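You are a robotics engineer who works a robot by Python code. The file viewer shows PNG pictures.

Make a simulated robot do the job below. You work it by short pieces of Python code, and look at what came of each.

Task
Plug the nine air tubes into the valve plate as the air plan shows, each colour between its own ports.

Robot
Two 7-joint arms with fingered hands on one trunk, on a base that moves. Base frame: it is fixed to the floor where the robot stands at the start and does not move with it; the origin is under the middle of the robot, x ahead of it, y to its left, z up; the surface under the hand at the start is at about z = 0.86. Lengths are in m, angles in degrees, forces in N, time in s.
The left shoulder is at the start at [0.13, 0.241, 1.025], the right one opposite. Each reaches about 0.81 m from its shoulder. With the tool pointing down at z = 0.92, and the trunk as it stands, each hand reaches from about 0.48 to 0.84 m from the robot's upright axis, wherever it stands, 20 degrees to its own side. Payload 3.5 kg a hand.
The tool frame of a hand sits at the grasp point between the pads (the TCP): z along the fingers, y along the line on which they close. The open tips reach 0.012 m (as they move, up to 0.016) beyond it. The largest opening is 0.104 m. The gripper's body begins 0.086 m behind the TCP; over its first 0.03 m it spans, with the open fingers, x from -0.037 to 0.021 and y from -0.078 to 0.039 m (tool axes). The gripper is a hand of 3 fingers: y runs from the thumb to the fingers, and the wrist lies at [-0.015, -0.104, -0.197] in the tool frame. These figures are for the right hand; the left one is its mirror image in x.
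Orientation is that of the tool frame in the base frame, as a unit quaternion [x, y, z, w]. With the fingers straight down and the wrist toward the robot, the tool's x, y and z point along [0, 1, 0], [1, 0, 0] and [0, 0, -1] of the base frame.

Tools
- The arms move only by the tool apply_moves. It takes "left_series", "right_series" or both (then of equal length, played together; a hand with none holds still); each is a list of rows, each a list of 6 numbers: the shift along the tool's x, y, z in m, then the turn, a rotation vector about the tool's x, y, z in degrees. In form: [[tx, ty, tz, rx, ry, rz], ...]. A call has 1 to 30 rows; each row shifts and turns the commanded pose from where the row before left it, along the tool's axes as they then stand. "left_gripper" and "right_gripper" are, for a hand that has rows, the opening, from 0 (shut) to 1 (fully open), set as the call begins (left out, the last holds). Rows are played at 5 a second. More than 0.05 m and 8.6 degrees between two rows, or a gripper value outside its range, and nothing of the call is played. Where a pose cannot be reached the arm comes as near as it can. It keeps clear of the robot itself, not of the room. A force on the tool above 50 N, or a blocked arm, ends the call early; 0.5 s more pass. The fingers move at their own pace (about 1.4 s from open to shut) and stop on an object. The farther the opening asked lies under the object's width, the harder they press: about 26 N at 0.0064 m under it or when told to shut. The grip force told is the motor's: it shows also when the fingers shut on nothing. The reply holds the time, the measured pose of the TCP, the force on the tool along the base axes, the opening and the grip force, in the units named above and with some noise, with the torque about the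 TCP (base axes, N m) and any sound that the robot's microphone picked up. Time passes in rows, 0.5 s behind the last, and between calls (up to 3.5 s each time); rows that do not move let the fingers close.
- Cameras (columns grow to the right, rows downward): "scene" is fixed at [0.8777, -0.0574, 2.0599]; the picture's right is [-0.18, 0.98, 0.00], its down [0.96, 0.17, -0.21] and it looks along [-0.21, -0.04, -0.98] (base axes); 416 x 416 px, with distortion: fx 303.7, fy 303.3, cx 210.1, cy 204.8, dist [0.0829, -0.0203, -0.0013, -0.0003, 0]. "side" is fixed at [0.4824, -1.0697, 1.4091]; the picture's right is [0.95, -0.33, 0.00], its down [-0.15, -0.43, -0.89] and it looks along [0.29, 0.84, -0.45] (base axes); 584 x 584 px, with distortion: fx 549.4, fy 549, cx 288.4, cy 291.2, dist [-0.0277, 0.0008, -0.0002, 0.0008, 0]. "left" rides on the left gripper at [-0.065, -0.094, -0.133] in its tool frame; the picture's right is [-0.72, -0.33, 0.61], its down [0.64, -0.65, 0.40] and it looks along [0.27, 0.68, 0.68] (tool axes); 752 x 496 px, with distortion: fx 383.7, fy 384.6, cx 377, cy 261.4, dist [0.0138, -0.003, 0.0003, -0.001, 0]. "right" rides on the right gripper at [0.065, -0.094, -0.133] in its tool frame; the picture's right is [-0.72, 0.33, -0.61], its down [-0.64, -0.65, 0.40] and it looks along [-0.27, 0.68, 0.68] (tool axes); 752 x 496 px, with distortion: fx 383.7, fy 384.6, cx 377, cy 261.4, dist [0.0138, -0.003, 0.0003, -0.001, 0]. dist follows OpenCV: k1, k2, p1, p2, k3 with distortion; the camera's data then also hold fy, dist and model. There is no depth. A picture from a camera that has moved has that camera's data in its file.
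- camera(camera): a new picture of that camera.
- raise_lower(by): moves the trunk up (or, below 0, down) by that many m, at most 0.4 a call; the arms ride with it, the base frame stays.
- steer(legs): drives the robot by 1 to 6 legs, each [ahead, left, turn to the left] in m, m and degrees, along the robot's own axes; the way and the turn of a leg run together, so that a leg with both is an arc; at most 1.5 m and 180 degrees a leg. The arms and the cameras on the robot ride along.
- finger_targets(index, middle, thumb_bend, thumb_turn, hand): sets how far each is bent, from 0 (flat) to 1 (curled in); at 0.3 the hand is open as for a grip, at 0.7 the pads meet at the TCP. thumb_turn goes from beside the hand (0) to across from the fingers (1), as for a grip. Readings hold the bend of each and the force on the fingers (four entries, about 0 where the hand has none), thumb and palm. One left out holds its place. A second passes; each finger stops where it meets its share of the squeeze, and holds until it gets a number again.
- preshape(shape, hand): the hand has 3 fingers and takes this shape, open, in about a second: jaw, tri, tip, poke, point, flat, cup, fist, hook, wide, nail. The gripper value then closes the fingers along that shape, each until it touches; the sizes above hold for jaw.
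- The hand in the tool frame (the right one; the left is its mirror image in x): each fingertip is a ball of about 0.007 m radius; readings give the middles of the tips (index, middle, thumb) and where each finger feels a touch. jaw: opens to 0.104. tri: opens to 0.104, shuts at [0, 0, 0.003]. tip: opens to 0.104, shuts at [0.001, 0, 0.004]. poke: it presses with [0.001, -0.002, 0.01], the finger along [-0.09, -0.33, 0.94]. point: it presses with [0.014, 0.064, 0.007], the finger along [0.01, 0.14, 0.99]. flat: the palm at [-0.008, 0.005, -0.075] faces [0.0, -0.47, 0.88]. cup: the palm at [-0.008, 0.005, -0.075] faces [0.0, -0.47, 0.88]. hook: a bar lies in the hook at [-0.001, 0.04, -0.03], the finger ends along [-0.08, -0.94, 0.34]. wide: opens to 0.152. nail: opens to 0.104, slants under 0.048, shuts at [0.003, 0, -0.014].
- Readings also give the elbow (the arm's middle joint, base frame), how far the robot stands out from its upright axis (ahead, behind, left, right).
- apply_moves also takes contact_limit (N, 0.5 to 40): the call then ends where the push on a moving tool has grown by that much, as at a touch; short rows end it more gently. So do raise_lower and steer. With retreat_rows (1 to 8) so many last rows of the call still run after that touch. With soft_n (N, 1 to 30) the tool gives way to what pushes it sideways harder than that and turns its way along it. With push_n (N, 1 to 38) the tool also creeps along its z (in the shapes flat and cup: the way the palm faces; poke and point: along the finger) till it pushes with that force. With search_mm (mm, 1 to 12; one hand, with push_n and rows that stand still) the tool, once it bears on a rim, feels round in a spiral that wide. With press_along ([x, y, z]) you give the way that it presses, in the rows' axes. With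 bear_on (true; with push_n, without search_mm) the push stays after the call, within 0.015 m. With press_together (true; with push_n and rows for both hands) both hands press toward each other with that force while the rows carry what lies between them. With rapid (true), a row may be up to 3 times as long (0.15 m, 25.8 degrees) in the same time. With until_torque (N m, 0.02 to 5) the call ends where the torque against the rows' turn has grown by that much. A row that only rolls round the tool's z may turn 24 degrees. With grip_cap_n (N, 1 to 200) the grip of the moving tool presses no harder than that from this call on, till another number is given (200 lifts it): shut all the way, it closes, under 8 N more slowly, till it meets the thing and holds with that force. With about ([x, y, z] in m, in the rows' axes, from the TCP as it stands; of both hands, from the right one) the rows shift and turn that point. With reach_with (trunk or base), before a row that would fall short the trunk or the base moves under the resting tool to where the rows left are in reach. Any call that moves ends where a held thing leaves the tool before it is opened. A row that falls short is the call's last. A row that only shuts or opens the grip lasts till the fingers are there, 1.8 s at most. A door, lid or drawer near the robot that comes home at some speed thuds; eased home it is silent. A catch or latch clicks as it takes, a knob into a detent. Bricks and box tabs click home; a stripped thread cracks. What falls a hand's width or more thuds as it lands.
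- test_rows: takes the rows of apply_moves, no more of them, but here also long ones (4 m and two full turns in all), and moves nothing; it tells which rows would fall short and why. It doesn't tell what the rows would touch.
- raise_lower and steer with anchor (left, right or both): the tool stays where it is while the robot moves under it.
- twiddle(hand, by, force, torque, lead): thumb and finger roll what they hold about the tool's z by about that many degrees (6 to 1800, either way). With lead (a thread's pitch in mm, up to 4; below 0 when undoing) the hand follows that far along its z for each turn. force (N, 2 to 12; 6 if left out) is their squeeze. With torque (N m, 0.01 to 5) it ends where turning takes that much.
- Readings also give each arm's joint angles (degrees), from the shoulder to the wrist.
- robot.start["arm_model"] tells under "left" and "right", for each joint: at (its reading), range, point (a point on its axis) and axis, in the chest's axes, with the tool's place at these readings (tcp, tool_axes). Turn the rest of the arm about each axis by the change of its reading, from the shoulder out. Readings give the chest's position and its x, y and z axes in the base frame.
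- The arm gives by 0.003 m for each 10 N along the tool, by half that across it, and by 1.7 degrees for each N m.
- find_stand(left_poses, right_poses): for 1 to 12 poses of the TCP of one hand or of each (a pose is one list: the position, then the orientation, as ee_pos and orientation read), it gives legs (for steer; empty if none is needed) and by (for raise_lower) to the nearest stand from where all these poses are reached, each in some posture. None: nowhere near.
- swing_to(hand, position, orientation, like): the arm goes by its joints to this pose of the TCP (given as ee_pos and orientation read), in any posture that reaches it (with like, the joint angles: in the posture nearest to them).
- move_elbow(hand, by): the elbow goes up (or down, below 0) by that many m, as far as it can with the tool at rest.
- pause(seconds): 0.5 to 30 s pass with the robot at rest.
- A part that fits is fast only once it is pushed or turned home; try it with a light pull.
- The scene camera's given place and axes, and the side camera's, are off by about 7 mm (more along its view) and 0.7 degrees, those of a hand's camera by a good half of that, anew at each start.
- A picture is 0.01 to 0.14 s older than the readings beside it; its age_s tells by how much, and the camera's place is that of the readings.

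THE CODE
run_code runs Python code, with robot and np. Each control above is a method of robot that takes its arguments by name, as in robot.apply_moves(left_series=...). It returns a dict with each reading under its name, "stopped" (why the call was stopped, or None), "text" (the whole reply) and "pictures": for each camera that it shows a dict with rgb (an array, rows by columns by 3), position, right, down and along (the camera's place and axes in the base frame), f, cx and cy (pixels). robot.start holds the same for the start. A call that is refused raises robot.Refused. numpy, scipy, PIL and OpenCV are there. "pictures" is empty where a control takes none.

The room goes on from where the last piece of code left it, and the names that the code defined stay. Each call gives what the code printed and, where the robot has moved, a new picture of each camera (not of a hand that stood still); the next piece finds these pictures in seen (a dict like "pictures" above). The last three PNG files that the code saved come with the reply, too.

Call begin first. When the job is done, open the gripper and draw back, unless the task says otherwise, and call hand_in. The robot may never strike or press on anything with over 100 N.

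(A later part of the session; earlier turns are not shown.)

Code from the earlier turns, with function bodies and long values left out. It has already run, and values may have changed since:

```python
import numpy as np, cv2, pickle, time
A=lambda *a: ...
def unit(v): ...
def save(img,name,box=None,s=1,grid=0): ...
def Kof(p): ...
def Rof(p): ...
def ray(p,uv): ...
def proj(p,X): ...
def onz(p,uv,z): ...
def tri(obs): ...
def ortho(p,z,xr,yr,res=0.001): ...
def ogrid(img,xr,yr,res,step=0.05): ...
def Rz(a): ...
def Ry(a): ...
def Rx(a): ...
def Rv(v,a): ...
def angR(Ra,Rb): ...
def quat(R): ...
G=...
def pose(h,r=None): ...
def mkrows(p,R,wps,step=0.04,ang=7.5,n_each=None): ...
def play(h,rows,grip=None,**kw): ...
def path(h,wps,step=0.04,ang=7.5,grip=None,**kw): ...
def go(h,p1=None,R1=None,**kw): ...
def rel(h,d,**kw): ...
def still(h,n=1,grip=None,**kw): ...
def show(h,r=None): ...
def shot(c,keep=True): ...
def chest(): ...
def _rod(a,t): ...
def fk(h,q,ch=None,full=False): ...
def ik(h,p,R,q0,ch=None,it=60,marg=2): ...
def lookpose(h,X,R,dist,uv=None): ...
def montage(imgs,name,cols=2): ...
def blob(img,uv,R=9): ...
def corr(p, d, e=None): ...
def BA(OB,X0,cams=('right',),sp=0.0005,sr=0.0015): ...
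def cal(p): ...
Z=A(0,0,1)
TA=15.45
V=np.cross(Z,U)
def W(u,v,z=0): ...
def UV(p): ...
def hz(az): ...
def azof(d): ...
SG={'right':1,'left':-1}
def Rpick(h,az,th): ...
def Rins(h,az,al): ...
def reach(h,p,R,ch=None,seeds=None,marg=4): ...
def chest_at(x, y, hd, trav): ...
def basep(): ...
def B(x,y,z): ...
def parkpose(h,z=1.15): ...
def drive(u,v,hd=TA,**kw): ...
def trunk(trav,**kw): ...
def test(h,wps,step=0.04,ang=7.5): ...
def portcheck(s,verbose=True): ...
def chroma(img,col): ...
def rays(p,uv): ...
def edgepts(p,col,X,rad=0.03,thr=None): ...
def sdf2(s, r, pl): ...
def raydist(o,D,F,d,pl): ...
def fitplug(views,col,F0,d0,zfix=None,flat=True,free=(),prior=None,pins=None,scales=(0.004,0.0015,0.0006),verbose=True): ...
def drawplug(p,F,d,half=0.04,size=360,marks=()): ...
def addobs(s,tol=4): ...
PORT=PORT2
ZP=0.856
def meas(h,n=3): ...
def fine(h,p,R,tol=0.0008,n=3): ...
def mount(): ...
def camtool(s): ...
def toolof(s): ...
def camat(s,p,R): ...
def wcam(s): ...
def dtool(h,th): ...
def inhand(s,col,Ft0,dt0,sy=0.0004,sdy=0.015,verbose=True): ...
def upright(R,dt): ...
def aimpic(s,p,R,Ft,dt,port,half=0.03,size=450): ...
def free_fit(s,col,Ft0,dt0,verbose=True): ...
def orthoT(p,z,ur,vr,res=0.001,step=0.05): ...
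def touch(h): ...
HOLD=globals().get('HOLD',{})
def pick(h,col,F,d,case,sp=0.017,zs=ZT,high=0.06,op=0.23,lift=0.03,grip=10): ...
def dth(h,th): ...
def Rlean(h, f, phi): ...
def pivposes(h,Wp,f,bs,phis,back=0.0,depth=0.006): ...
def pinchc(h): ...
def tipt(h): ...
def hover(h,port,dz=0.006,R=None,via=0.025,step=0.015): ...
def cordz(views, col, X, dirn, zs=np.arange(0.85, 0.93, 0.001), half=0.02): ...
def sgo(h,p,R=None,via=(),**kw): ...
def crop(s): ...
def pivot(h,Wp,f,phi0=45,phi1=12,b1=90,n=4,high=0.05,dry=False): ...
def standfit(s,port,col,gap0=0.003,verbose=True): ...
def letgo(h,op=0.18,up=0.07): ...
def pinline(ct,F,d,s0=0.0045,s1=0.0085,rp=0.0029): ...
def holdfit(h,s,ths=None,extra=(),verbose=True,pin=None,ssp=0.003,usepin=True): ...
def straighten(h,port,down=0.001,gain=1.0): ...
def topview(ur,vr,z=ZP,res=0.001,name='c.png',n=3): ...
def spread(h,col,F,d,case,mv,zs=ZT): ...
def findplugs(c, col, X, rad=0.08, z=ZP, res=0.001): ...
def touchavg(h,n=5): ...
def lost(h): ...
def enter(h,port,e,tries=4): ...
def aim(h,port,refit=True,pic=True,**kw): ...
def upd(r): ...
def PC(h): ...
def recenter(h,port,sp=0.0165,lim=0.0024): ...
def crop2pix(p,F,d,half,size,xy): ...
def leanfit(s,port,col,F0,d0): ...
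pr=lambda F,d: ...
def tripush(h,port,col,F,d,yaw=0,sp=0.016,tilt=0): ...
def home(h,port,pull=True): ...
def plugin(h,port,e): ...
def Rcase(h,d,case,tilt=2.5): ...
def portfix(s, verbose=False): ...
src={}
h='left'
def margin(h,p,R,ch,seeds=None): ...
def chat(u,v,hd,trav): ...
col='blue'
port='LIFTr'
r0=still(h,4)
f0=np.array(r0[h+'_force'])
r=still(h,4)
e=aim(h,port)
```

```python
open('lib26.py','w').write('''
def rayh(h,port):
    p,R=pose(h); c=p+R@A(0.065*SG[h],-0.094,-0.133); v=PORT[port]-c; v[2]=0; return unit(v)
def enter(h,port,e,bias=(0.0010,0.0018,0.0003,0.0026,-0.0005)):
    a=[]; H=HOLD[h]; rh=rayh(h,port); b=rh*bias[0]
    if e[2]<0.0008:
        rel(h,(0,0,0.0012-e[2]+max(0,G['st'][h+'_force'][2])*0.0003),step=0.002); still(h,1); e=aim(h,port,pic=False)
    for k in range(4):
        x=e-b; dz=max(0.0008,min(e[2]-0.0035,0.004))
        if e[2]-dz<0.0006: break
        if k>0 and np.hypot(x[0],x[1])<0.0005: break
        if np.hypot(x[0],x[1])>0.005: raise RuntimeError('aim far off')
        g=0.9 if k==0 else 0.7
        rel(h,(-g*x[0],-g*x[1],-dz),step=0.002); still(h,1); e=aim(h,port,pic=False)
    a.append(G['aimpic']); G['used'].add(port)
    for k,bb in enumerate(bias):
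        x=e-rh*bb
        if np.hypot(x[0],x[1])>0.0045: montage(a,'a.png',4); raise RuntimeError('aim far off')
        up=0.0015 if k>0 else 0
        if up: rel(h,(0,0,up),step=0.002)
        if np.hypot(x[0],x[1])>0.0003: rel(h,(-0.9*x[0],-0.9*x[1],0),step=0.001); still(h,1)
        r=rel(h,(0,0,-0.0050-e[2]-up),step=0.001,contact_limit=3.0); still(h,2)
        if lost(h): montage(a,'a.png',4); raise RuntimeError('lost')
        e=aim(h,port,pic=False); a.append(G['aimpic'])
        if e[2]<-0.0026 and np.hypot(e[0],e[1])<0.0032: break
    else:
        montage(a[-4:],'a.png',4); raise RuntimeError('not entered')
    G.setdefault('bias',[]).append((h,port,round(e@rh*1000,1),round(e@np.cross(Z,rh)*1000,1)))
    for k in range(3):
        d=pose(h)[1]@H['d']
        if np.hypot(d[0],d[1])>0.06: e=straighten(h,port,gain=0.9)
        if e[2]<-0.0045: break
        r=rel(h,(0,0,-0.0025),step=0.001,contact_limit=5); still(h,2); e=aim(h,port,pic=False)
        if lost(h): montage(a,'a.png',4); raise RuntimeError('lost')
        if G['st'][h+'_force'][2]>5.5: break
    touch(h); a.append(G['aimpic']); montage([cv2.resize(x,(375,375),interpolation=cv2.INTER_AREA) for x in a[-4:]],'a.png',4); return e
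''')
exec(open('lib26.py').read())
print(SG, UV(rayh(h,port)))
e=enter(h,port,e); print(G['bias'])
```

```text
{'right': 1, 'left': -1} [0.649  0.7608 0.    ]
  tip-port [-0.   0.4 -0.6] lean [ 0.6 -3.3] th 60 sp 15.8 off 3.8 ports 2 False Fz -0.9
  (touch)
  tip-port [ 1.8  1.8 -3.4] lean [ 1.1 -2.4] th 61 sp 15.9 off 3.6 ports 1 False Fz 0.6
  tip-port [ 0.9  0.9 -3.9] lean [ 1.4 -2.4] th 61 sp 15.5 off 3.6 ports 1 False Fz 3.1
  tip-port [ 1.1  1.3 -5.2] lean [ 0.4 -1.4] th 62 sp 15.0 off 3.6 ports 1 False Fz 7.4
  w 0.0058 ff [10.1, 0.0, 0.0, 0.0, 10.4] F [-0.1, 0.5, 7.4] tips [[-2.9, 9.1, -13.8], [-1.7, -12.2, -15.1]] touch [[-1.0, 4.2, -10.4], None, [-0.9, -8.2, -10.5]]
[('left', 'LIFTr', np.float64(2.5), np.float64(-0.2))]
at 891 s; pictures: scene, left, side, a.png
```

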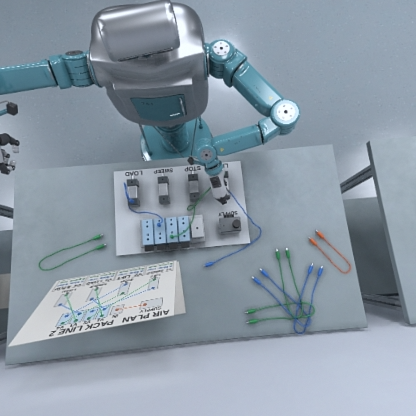

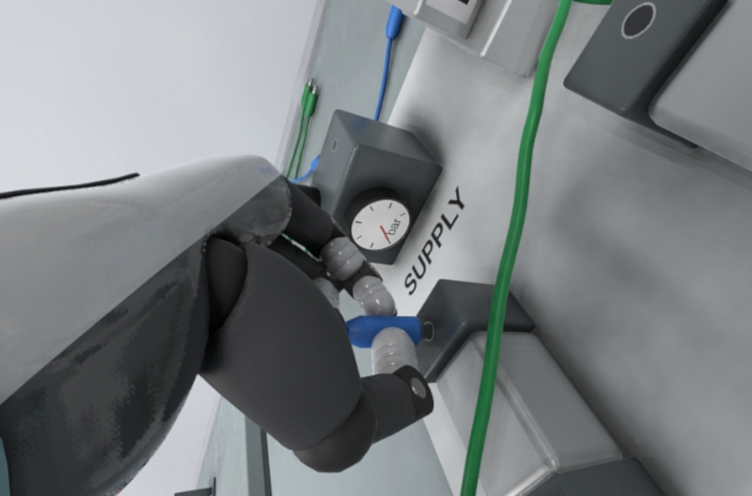

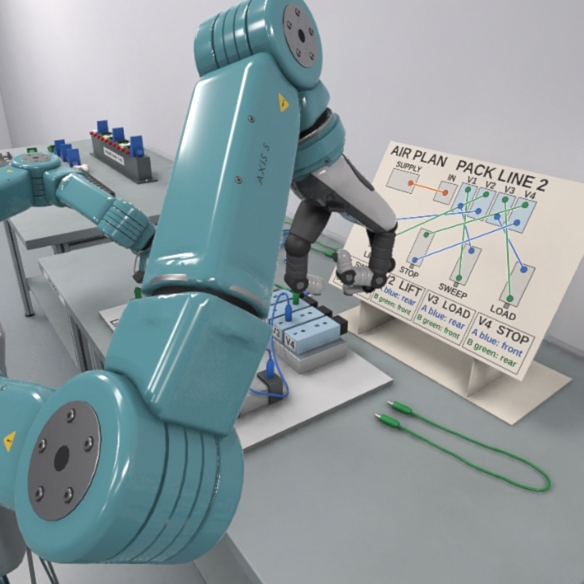

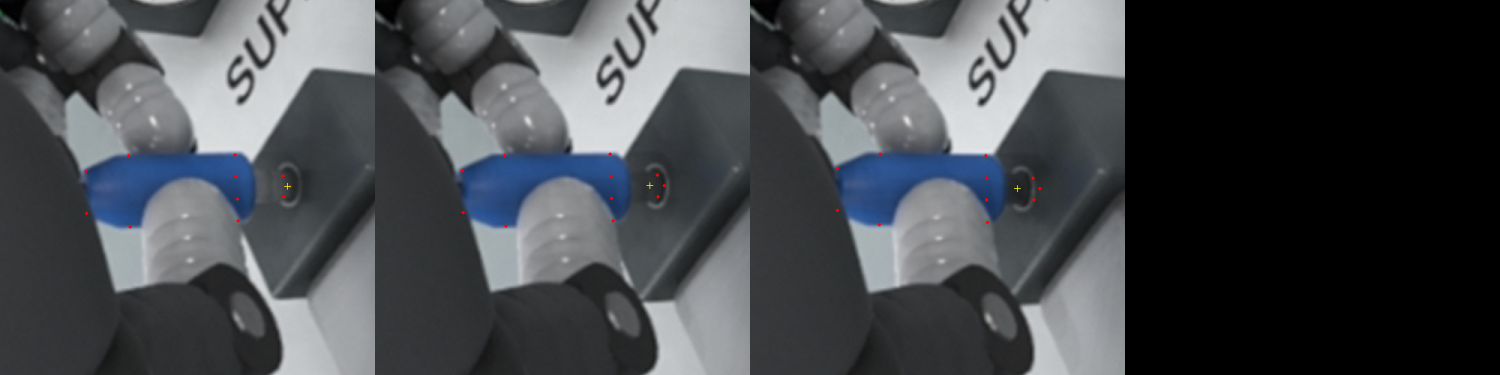

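```python
home(h,port); letgo(h)
topview((0.4,1.1),(-0.7,0.26),name='c.png');
```

```text
>> heard: snap
  F[-2.1, 1.4, 9.5] gap 5.6 lean [-0.  0.] sp 15.1 off 3.5
  F[-1.3, 1.3, 13.1] gap 4.6 lean [0. 1.] sp 14.7 off 3.3
  F[-1.6, 0.7, 13.4] gap 4.4 lean [0. 1.] sp 14.5 off 3.3
  F[-2.1, 0.6, 10.9] gap 0.4 lean [-0. -1.] sp 13.9 off 3.2
  pull [0.2, -1.5, -5.7]  standing: gap 1.1 mm xy [-0.1 -0. ] lean [ 1.5 -0.4]
  w 0.0191 ff [0.1, 0.1, 0.0, 0.1, 0.0] F [0.0, -0.7, 0.9] tips [[-3.4, 17.3, -13.6], [-1.7, -16.2, -15.0]] touch None
at 907 s; pictures: scene, left, side, b.png, c.png
```

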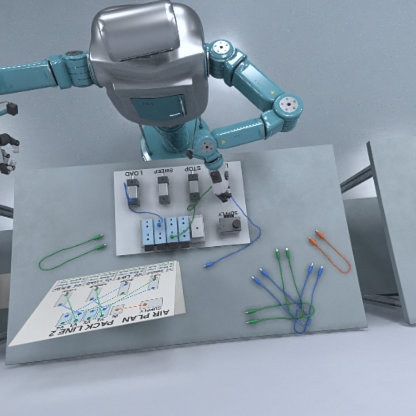

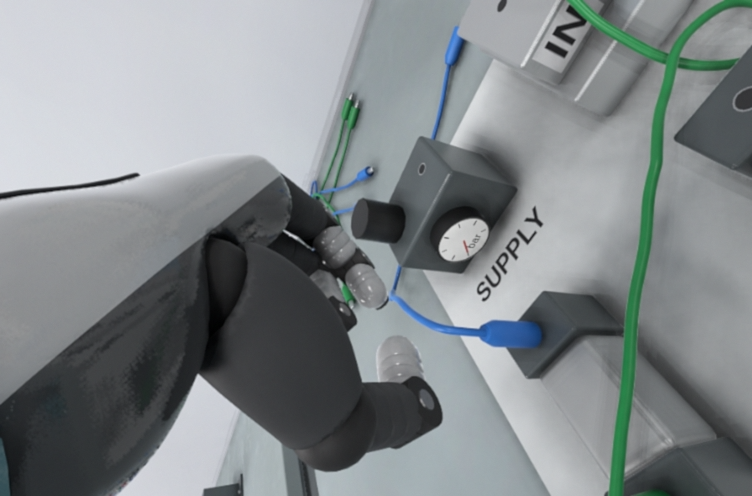

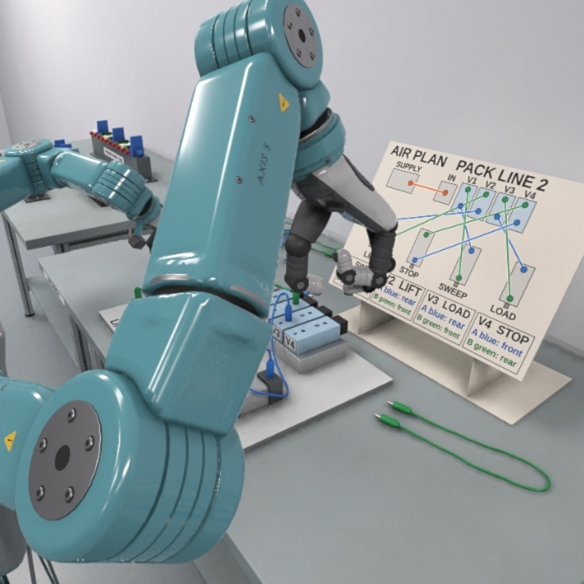

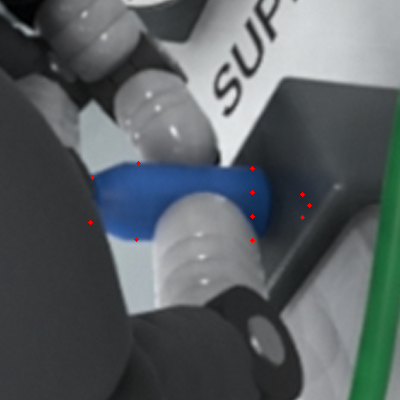

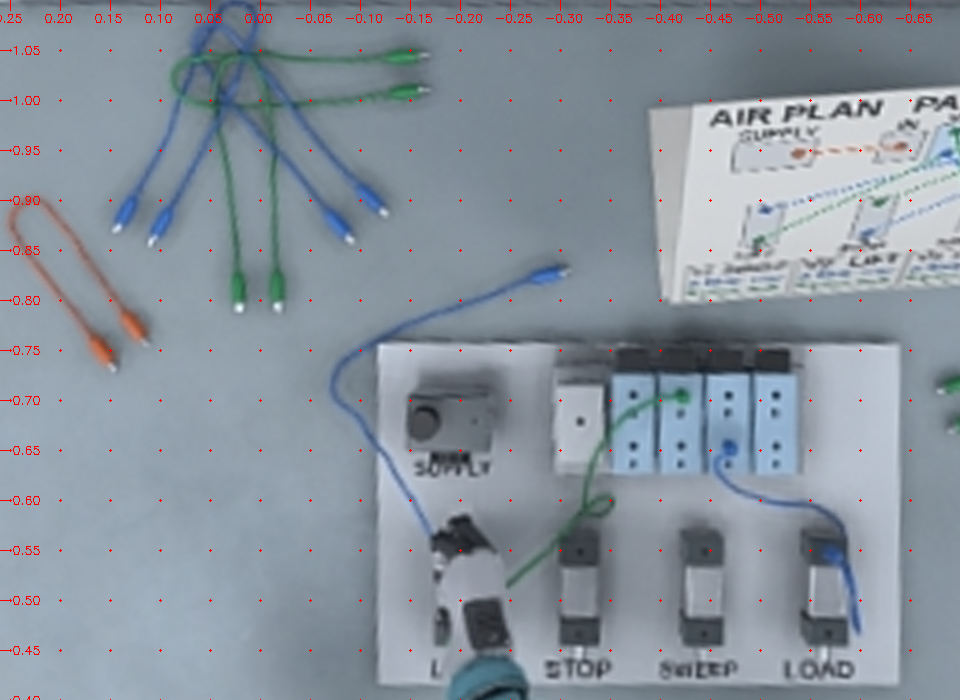

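```python
p,R=pose(h); d=hz(TA-75); X=W(0.828,-0.29,ZP); Rp=Rcase(h,d,'A')
sgo(h,W(0.68,-0.22,1.08),Rp,via=[(p+A(0,0,0.07),R)],step=0.025)
drive(0.07,-0.46,hd=3,anchor='left'); trunk(0.15,anchor='left'); print(UV(pose('right')[0]))
sgo(h,X+A(0,0,0.09),Rp,via=[(W(0.80,-0.27,1.02),Rp)],step=0.025)
s=shot(h); L=findplugs(wcam(s),col,X,0.06)
F,d=L[0]
pick(h,col,F,d,'A',sp=0.0160)
holdfit(h,shot(h),ths=[-10,0,10],usepin=False)
```

```text
base [ 0.0711 -0.4556] 2.9
[ 0.3961 -0.9397  1.1184]
  plug blue [ 0.8284 -0.299 ] az rel -76 score 122
  (touch)
  touch z 0.8435 expected 0.842
  w 0.0237 ff [0.0, 0.0, 0.1, 0.0, 0.7] F [0.8, 0.1, 1.2] tips [[-2.9, 19.2, -14.3], [-1.4, -20.1, -15.0]] touch [None, None, [-1.6, -20.4, -7.1]]
  w 0.0076 ff [7.1, 0.0, 0.0, 0.0, 5.9] F [-0.1, 0.5, 2.9] tips [[-3.7, 10.5, -13.8], [-3.6, -12.9, -16.1]] touch [[-3.9, 4.8, -11.8], None, [-2.8, -8.3, -15.3]]
  in tool F [-19.9  -2.3 -13.3] d [-1.    -0.014  0.001] pinch at 16.9 mm
  w 0.007 ff [9.5, 0.0, 0.0, 0.0, 9.5] F [-0.4, 0.6, -0.6] tips [[-2.9, 9.0, -13.8], [-1.8, -13.3, -15.0]] touch [[-3.0, 4.6, -14.3], None, [-3.2, -7.9, -14.9]]
  hold d [-1.   -0.03  0.  ] th 0.2 sp 16.5 off [0.  0.1 1.8] tip [-31.5  -2.9 -12.5] score 116
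at 927 s; pictures: scene, right, left, side, a.png
```

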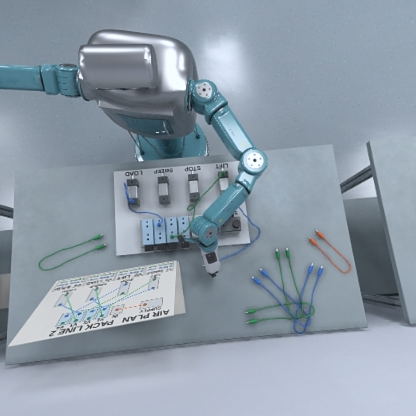

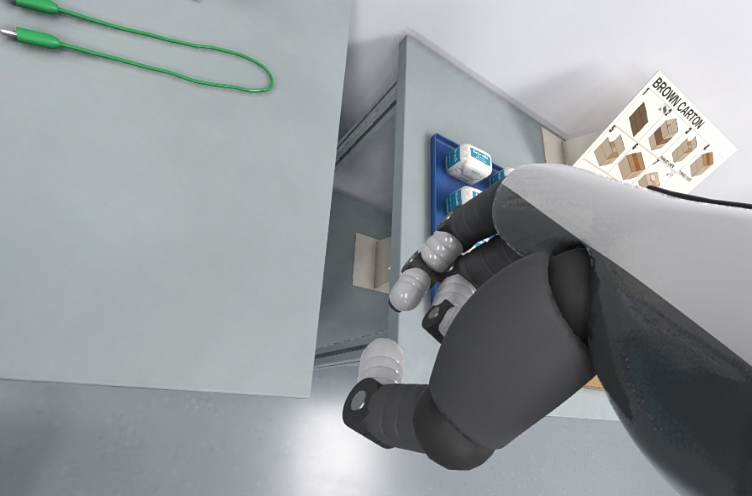

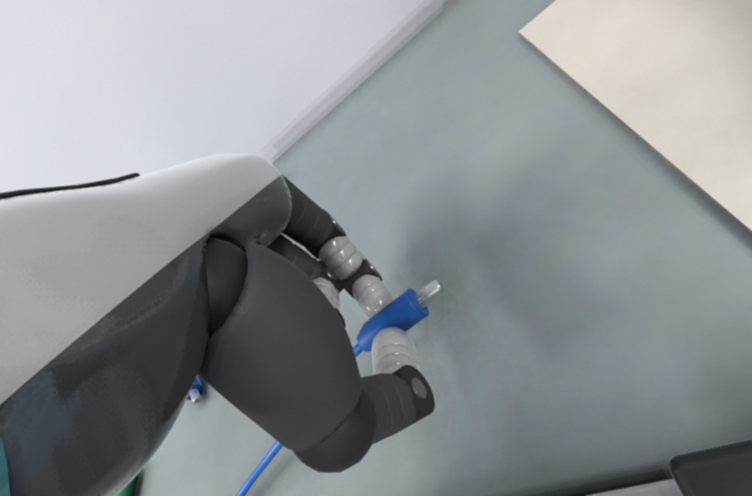

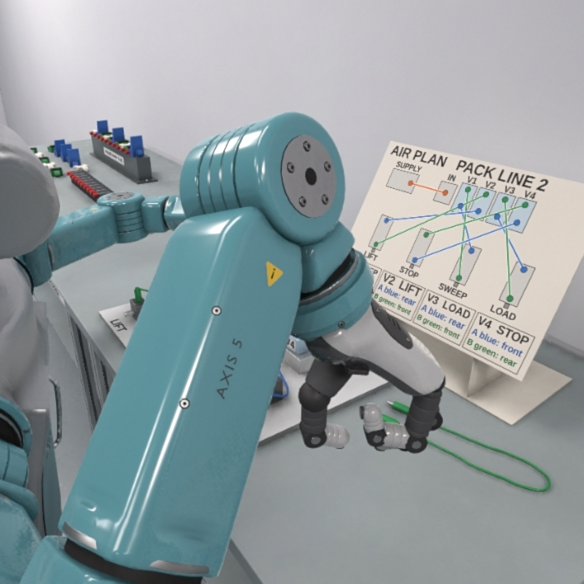

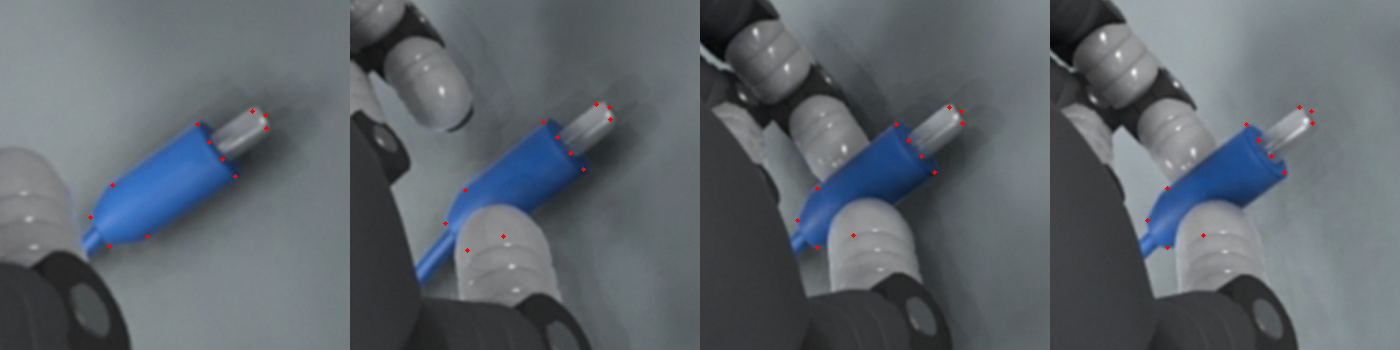

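```python
p,R=pose(h); Rn=Rcase(h,-V,'A')
sgo(h,W(0.74,-0.27,1.10),Rn,via=[(np.r_[p[:2],0.94],R),(W(0.80,-0.27,1.02),R)],step=0.02); touch(h)
trunk(0.23,anchor='left')
sgo(h,W(0.63,-0.32,1.16),Rn,step=0.02); touch(h)
drive(0.04,-0.52,anchor='left')
sgo(h,W(0.56,-0.39,1.08),Rn,step=0.02); touch(h)
holdfit(h,shot(h),ths=[-10,0,10],usepin=False)
topview((0.4,1.1),(-0.7,0.26),name='c.png')
pivot(h,PORT['SWEEPr']+V*0.020,-V,dry=True)
```

```text
w 0.007 ff [9.4, 0.0, 0.0, 0.0, 9.5] F [-0.6, 0.4, 0.2] tips [[-2.9, 9.0, -13.8], [-1.8, -13.3, -15.0]] touch [[-2.3, 4.8, -14.4], None, [-3.1, -8.5, -14.9]]
  w 0.0064 ff [8.7, 0.1, 0.1, 0.0, 8.7] F [0.0, -0.3, -0.6] tips [[-2.9, 9.0, -13.2], [-3.0, -12.5, -14.7]] touch [[-2.6, 5.0, -13.8], None, [-3.3, -8.2, -14.8]]
base [ 0.039  -0.5252] 15.5
  w 0.0063 ff [9.0, 0.0, 0.0, 0.1, 9.0] F [0.0, -0.9, -0.1] tips [[-5.9, 8.3, -13.8], [-2.5, -13.0, -15.5]] touch [[-4.8, 4.8, -14.2], None, [-3.7, -8.4, -14.8]]
  hold d [-1.   -0.05 -0.09] th -4.9 sp 17.5 off [-0.2 -0.2  2.2] tip [-32.6  -3.7 -14.9] score 107
at 941 s; pictures: scene, right, left, side, c.png
```

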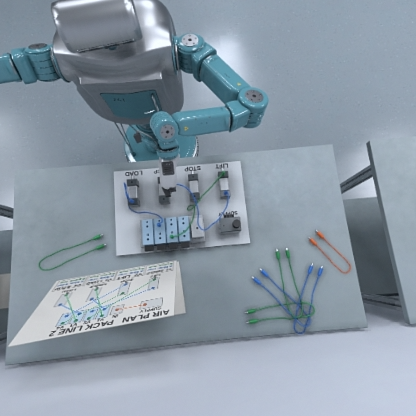

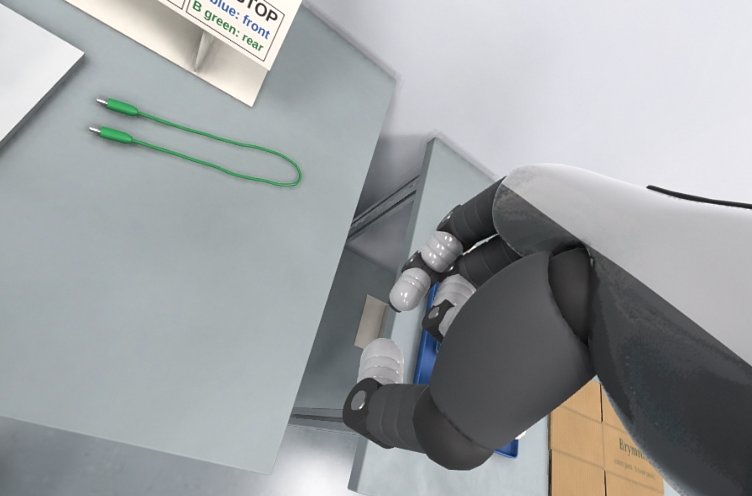

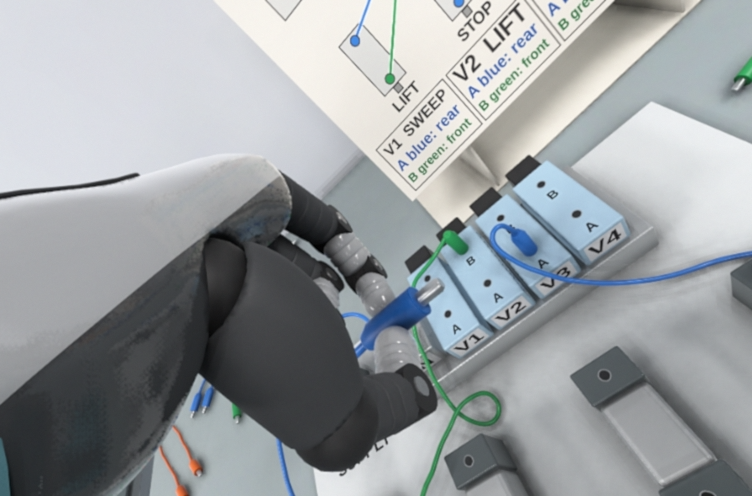

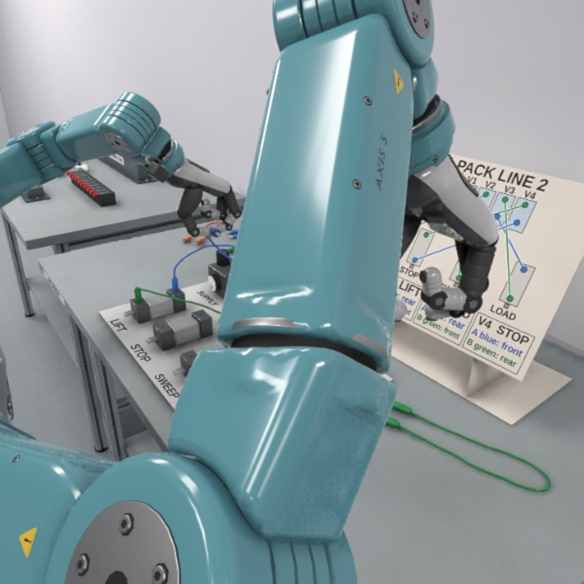

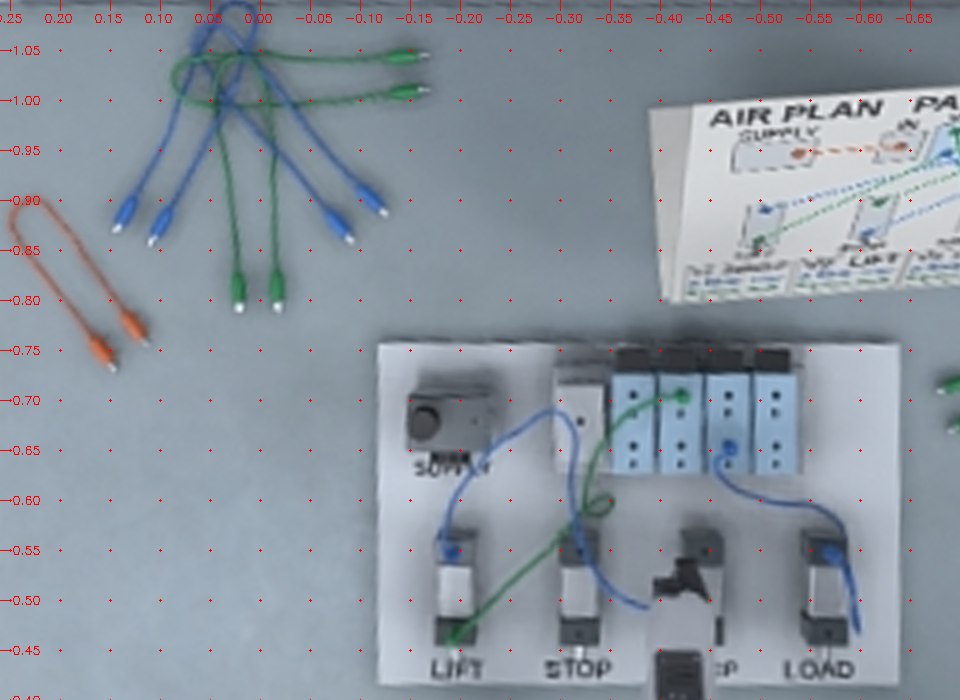

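```python
HOLD[h]['sp']=0.0172
pivot(h,PORT['SWEEPr']+V*0.020,-V)
port='V2A'
rel(h,(0,0,0.05),step=0.015)
hover(h,port,dz=0.010,via=0.045); e=aim(h,port)
```

```text
w 0.0057 ff [8.4, 0.1, 0.0, 0.0, 8.2] F [-0.2, 0.7, -0.6] tips [[-3.5, 8.8, -13.1], [-1.6, -12.9, -14.4]] touch [[-3.1, 5.1, -11.3], None, [-2.5, -7.3, -13.5]]
  w 0.0061 ff [3.9, 0.1, 0.0, 0.0, 3.8] F [-0.6, 1.3, -0.1] tips [[-4.1, 8.5, -12.8], [-4.0, -14.0, -15.5]] touch [[0.5, 4.4, -7.8], None, [1.1, -7.8, -8.7]]
  w 0.0052 ff [8.5, 0.1, 0.0, 0.1, 8.4] F [0.5, 0.3, 0.0] tips [[-3.4, 8.9, -13.0], [-3.0, -13.9, -14.0]] touch [[1.1, 4.1, -6.8], None, [0.9, -8.9, -7.0]]
  hold d [-0.55 -0.01  0.83] th 56.3 sp 17.9 off [ 6.  -1.1  4. ] tip [-13.6  -3.5  14.4] score 104 pin 11.6/-0.20*
  tip-port [ -1.1 -19.    9. ] lean [ -1.6 -20.8] th 35 sp 21.4 off 0.7 ports 3 False Fz -0.4
at 962 s; pictures: scene, left, side, b.png, a.png
```

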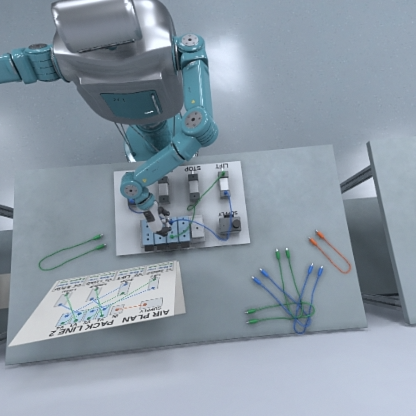

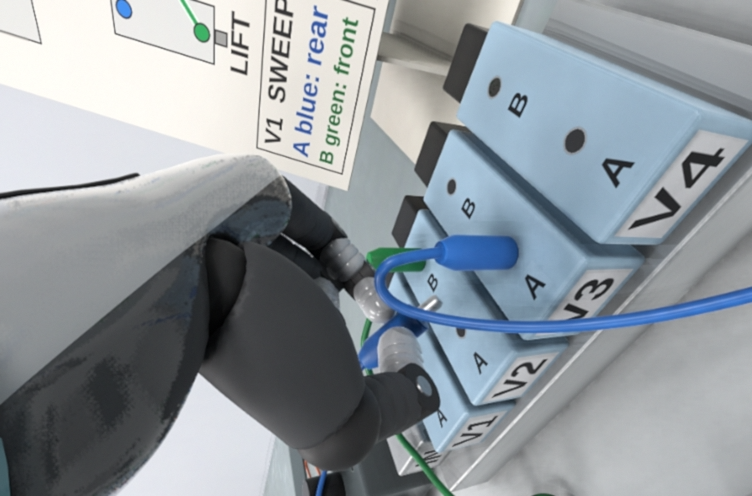

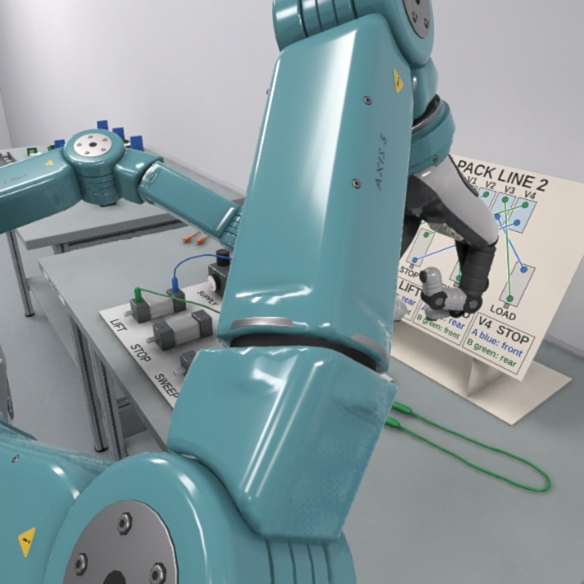

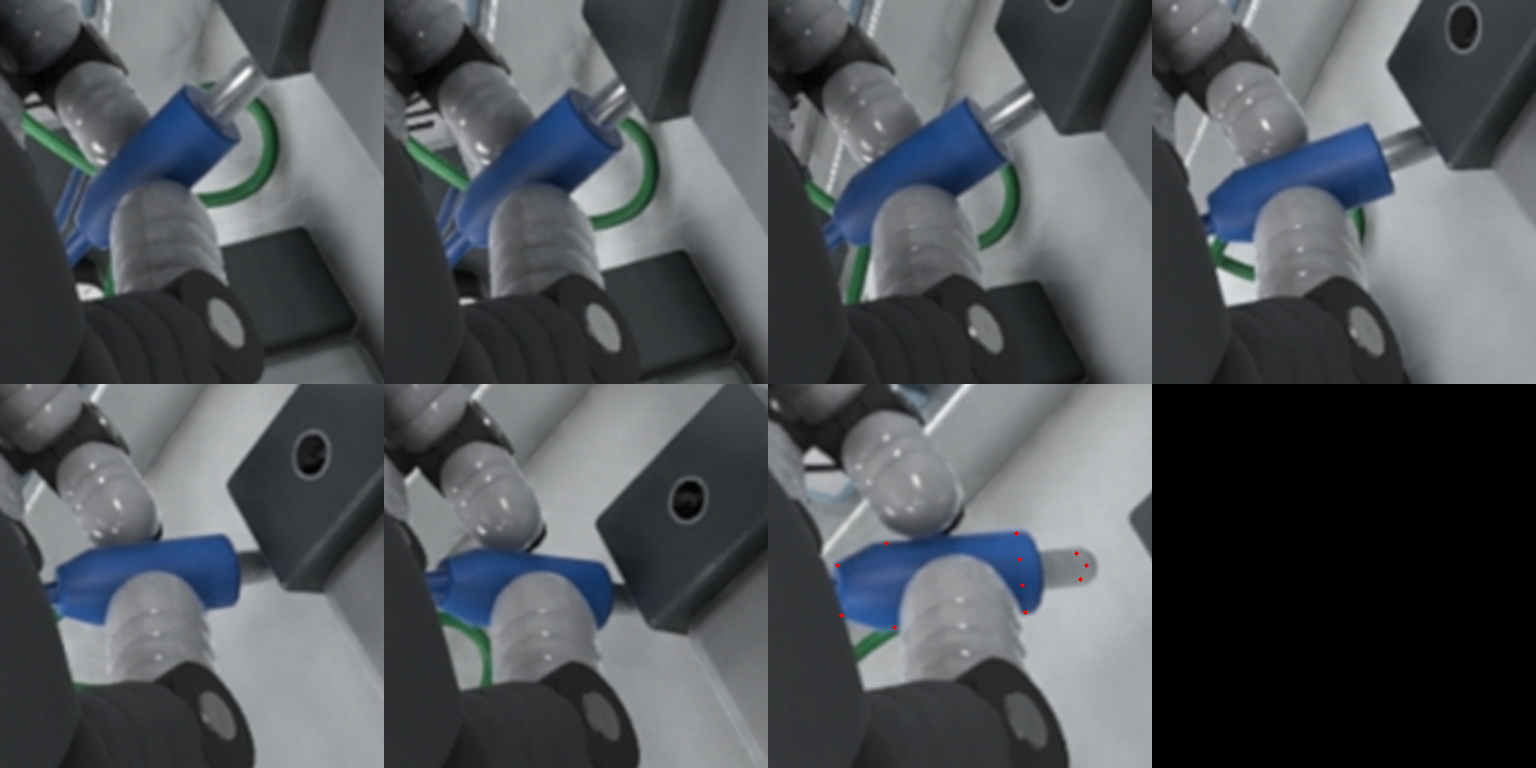

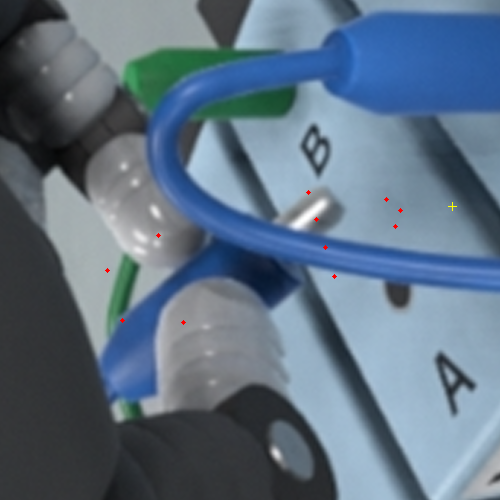

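```python
touch(h)
rel(h,A(0,0,0.05)+V*0.01,step=0.008); still(h,1); touch(h)
s=shot(h); HOLD[h]['sp']=0.018
F,d=holdfit(h,s,ths=[-10,0,10,20,30],usepin=True); save(drawplug(camtool(s),F,d,0.035,500),'a.png')
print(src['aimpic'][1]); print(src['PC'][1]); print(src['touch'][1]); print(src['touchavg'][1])
```

```text
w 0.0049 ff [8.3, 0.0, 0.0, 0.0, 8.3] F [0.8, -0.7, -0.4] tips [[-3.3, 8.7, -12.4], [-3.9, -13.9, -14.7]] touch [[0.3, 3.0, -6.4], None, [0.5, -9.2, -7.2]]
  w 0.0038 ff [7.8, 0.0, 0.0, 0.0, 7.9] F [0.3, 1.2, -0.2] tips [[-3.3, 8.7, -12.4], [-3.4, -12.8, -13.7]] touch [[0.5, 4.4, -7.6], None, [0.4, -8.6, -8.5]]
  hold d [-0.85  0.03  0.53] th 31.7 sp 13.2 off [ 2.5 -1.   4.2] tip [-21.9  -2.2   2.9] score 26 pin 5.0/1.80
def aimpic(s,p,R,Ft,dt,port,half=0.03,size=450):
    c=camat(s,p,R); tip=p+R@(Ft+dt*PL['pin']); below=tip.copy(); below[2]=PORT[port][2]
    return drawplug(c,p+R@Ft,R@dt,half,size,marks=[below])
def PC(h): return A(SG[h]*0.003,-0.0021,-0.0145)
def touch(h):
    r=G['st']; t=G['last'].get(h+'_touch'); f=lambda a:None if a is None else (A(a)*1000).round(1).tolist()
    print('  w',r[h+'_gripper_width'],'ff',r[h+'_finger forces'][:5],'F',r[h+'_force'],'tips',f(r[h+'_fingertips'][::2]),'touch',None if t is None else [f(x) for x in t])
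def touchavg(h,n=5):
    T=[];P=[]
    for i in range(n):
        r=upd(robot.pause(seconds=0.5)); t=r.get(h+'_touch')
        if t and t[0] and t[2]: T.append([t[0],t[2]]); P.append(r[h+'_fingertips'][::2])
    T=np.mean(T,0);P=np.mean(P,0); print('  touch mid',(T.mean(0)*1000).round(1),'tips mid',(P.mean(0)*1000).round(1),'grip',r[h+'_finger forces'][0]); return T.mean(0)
at 965 s; pictures: scene, left, side, a.png
```

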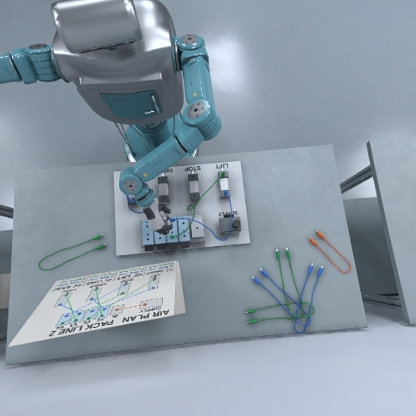

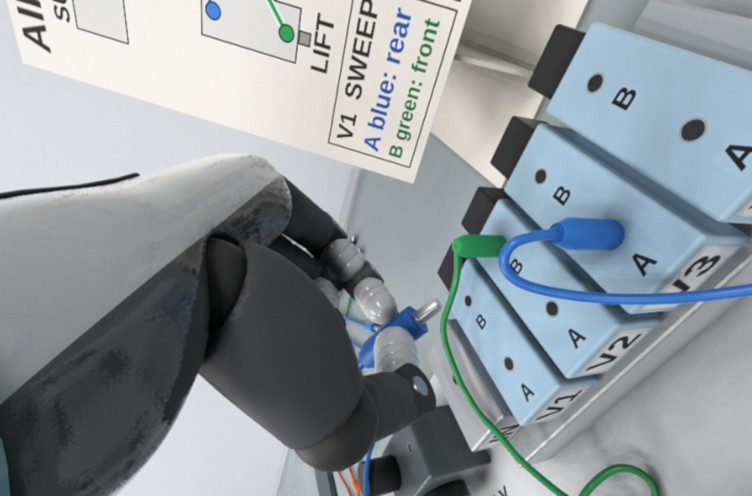

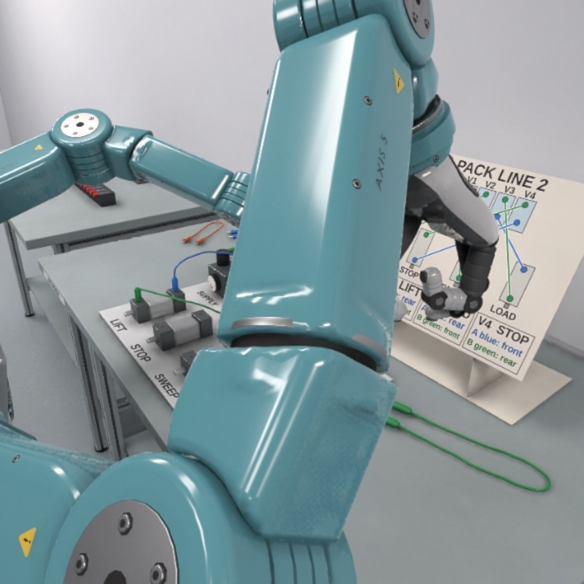

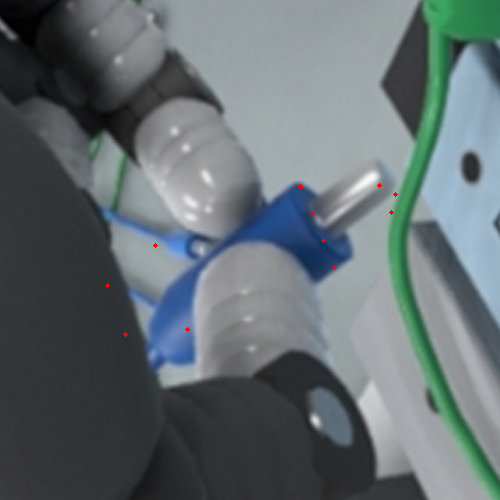

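```python
p,R=pose(h); Rn=Rcase(h,hz(TA-80),'A')
sgo(h,W(0.72,-0.31,0.995),Rn,step=0.008,ang=3); touch(h)
drive(0.06,-0.48,hd=3,anchor='left'); trunk(0.16,anchor='left'); touch(h)
sgo(h,W(0.815,-0.27,0.89),Rn,via=[(W(0.79,-0.275,0.97),Rn)],step=0.008); touch(h)
s=shot(h); save(crop(s),'a.png')
```

```text
w 0.0043 ff [8.2, 0.1, 0.0, 0.0, 8.6] F [0.3, 0.2, -0.6] tips [[-5.0, 7.9, -12.6], [-3.4, -12.8, -13.7]] touch [[-0.6, 2.8, -6.8], None, [-3.1, -8.9, -7.5]]
base [ 0.0594 -0.478 ] 2.7
  w 0.0043 ff [8.3, 0.0, 0.1, 0.1, 9.0] F [0.3, -0.1, 0.2] tips [[-5.0, 7.9, -12.6], [-3.4, -12.8, -13.7]] touch [[-2.1, 2.8, -7.1], None, [-1.2, -8.7, -8.3]]
  w 0.0037 ff [7.8, 0.1, 0.0, 0.1, 7.9] F [0.5, -0.4, 0.6] tips [[-4.3, 8.0, -13.2], [-4.0, -13.2, -15.0]] touch [[-3.3, 2.5, -6.9], None, [-0.8, -8.5, -6.8]]
at 979 s; pictures: scene, right, left, side, a.png
```

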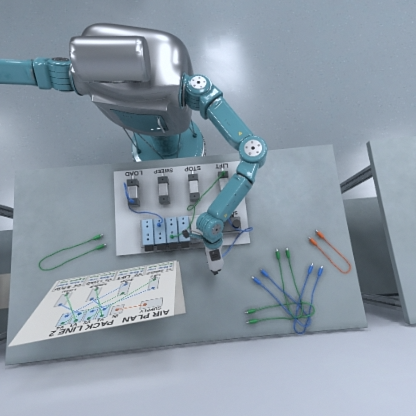

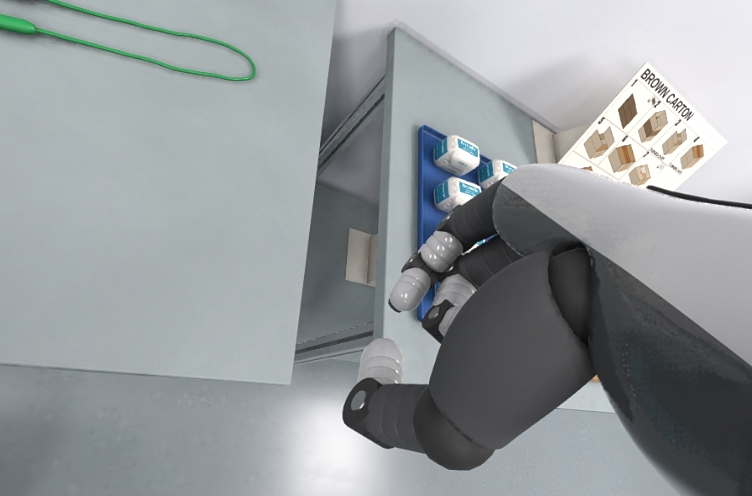

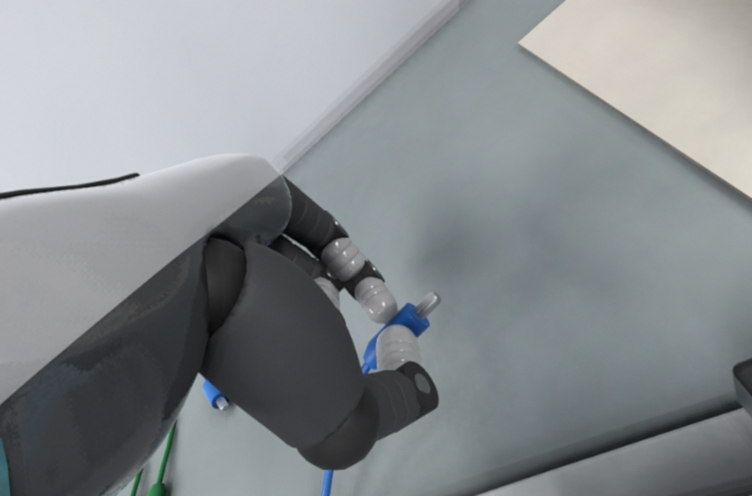

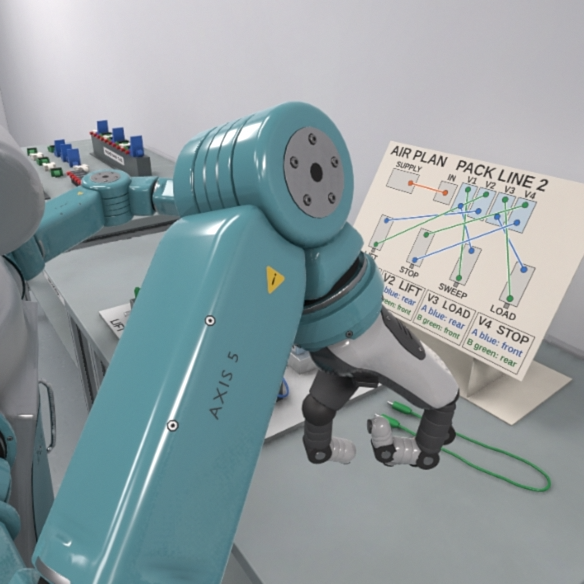

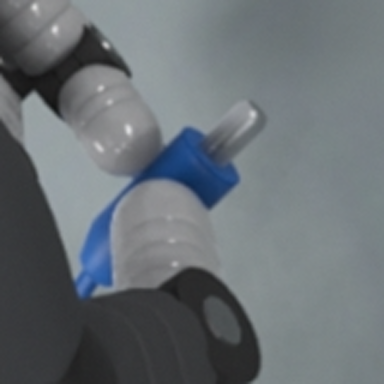

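```python
r=rel(h,(0,0,-0.03),step=0.005,contact_limit=2); r=rel(h,(0,0,-0.012),step=0.0015,contact_limit=2.5); print(pose(h)[0]); touch(h)
still(h,3,grip=0.2); upd(robot.pause(seconds=1.0)); s=shot(h); a=[crop(s)]
rel(h,(0,0,0.03),step=0.01); s=shot(h); a.append(crop(s)); montage(a,'a.png',2)
L=findplugs(wcam(s),col,W(0.82,-0.28,ZP),0.06)
```

```text
(touch)
[ 0.8573 -0.0425  0.8501]
  w 0.004 ff [8.5, 0.1, 0.0, 0.0, 8.7] F [-0.3, -0.1, -0.4] tips [[-3.2, 7.9, -12.9], [-2.8, -13.3, -14.2]] touch [[0.9, 2.8, -7.5], None, [-0.7, -9.1, -8.2]]
  plug blue [ 0.8199 -0.2833] az rel -59 score 140
at 987 s; pictures: scene, left, side, a.png
```

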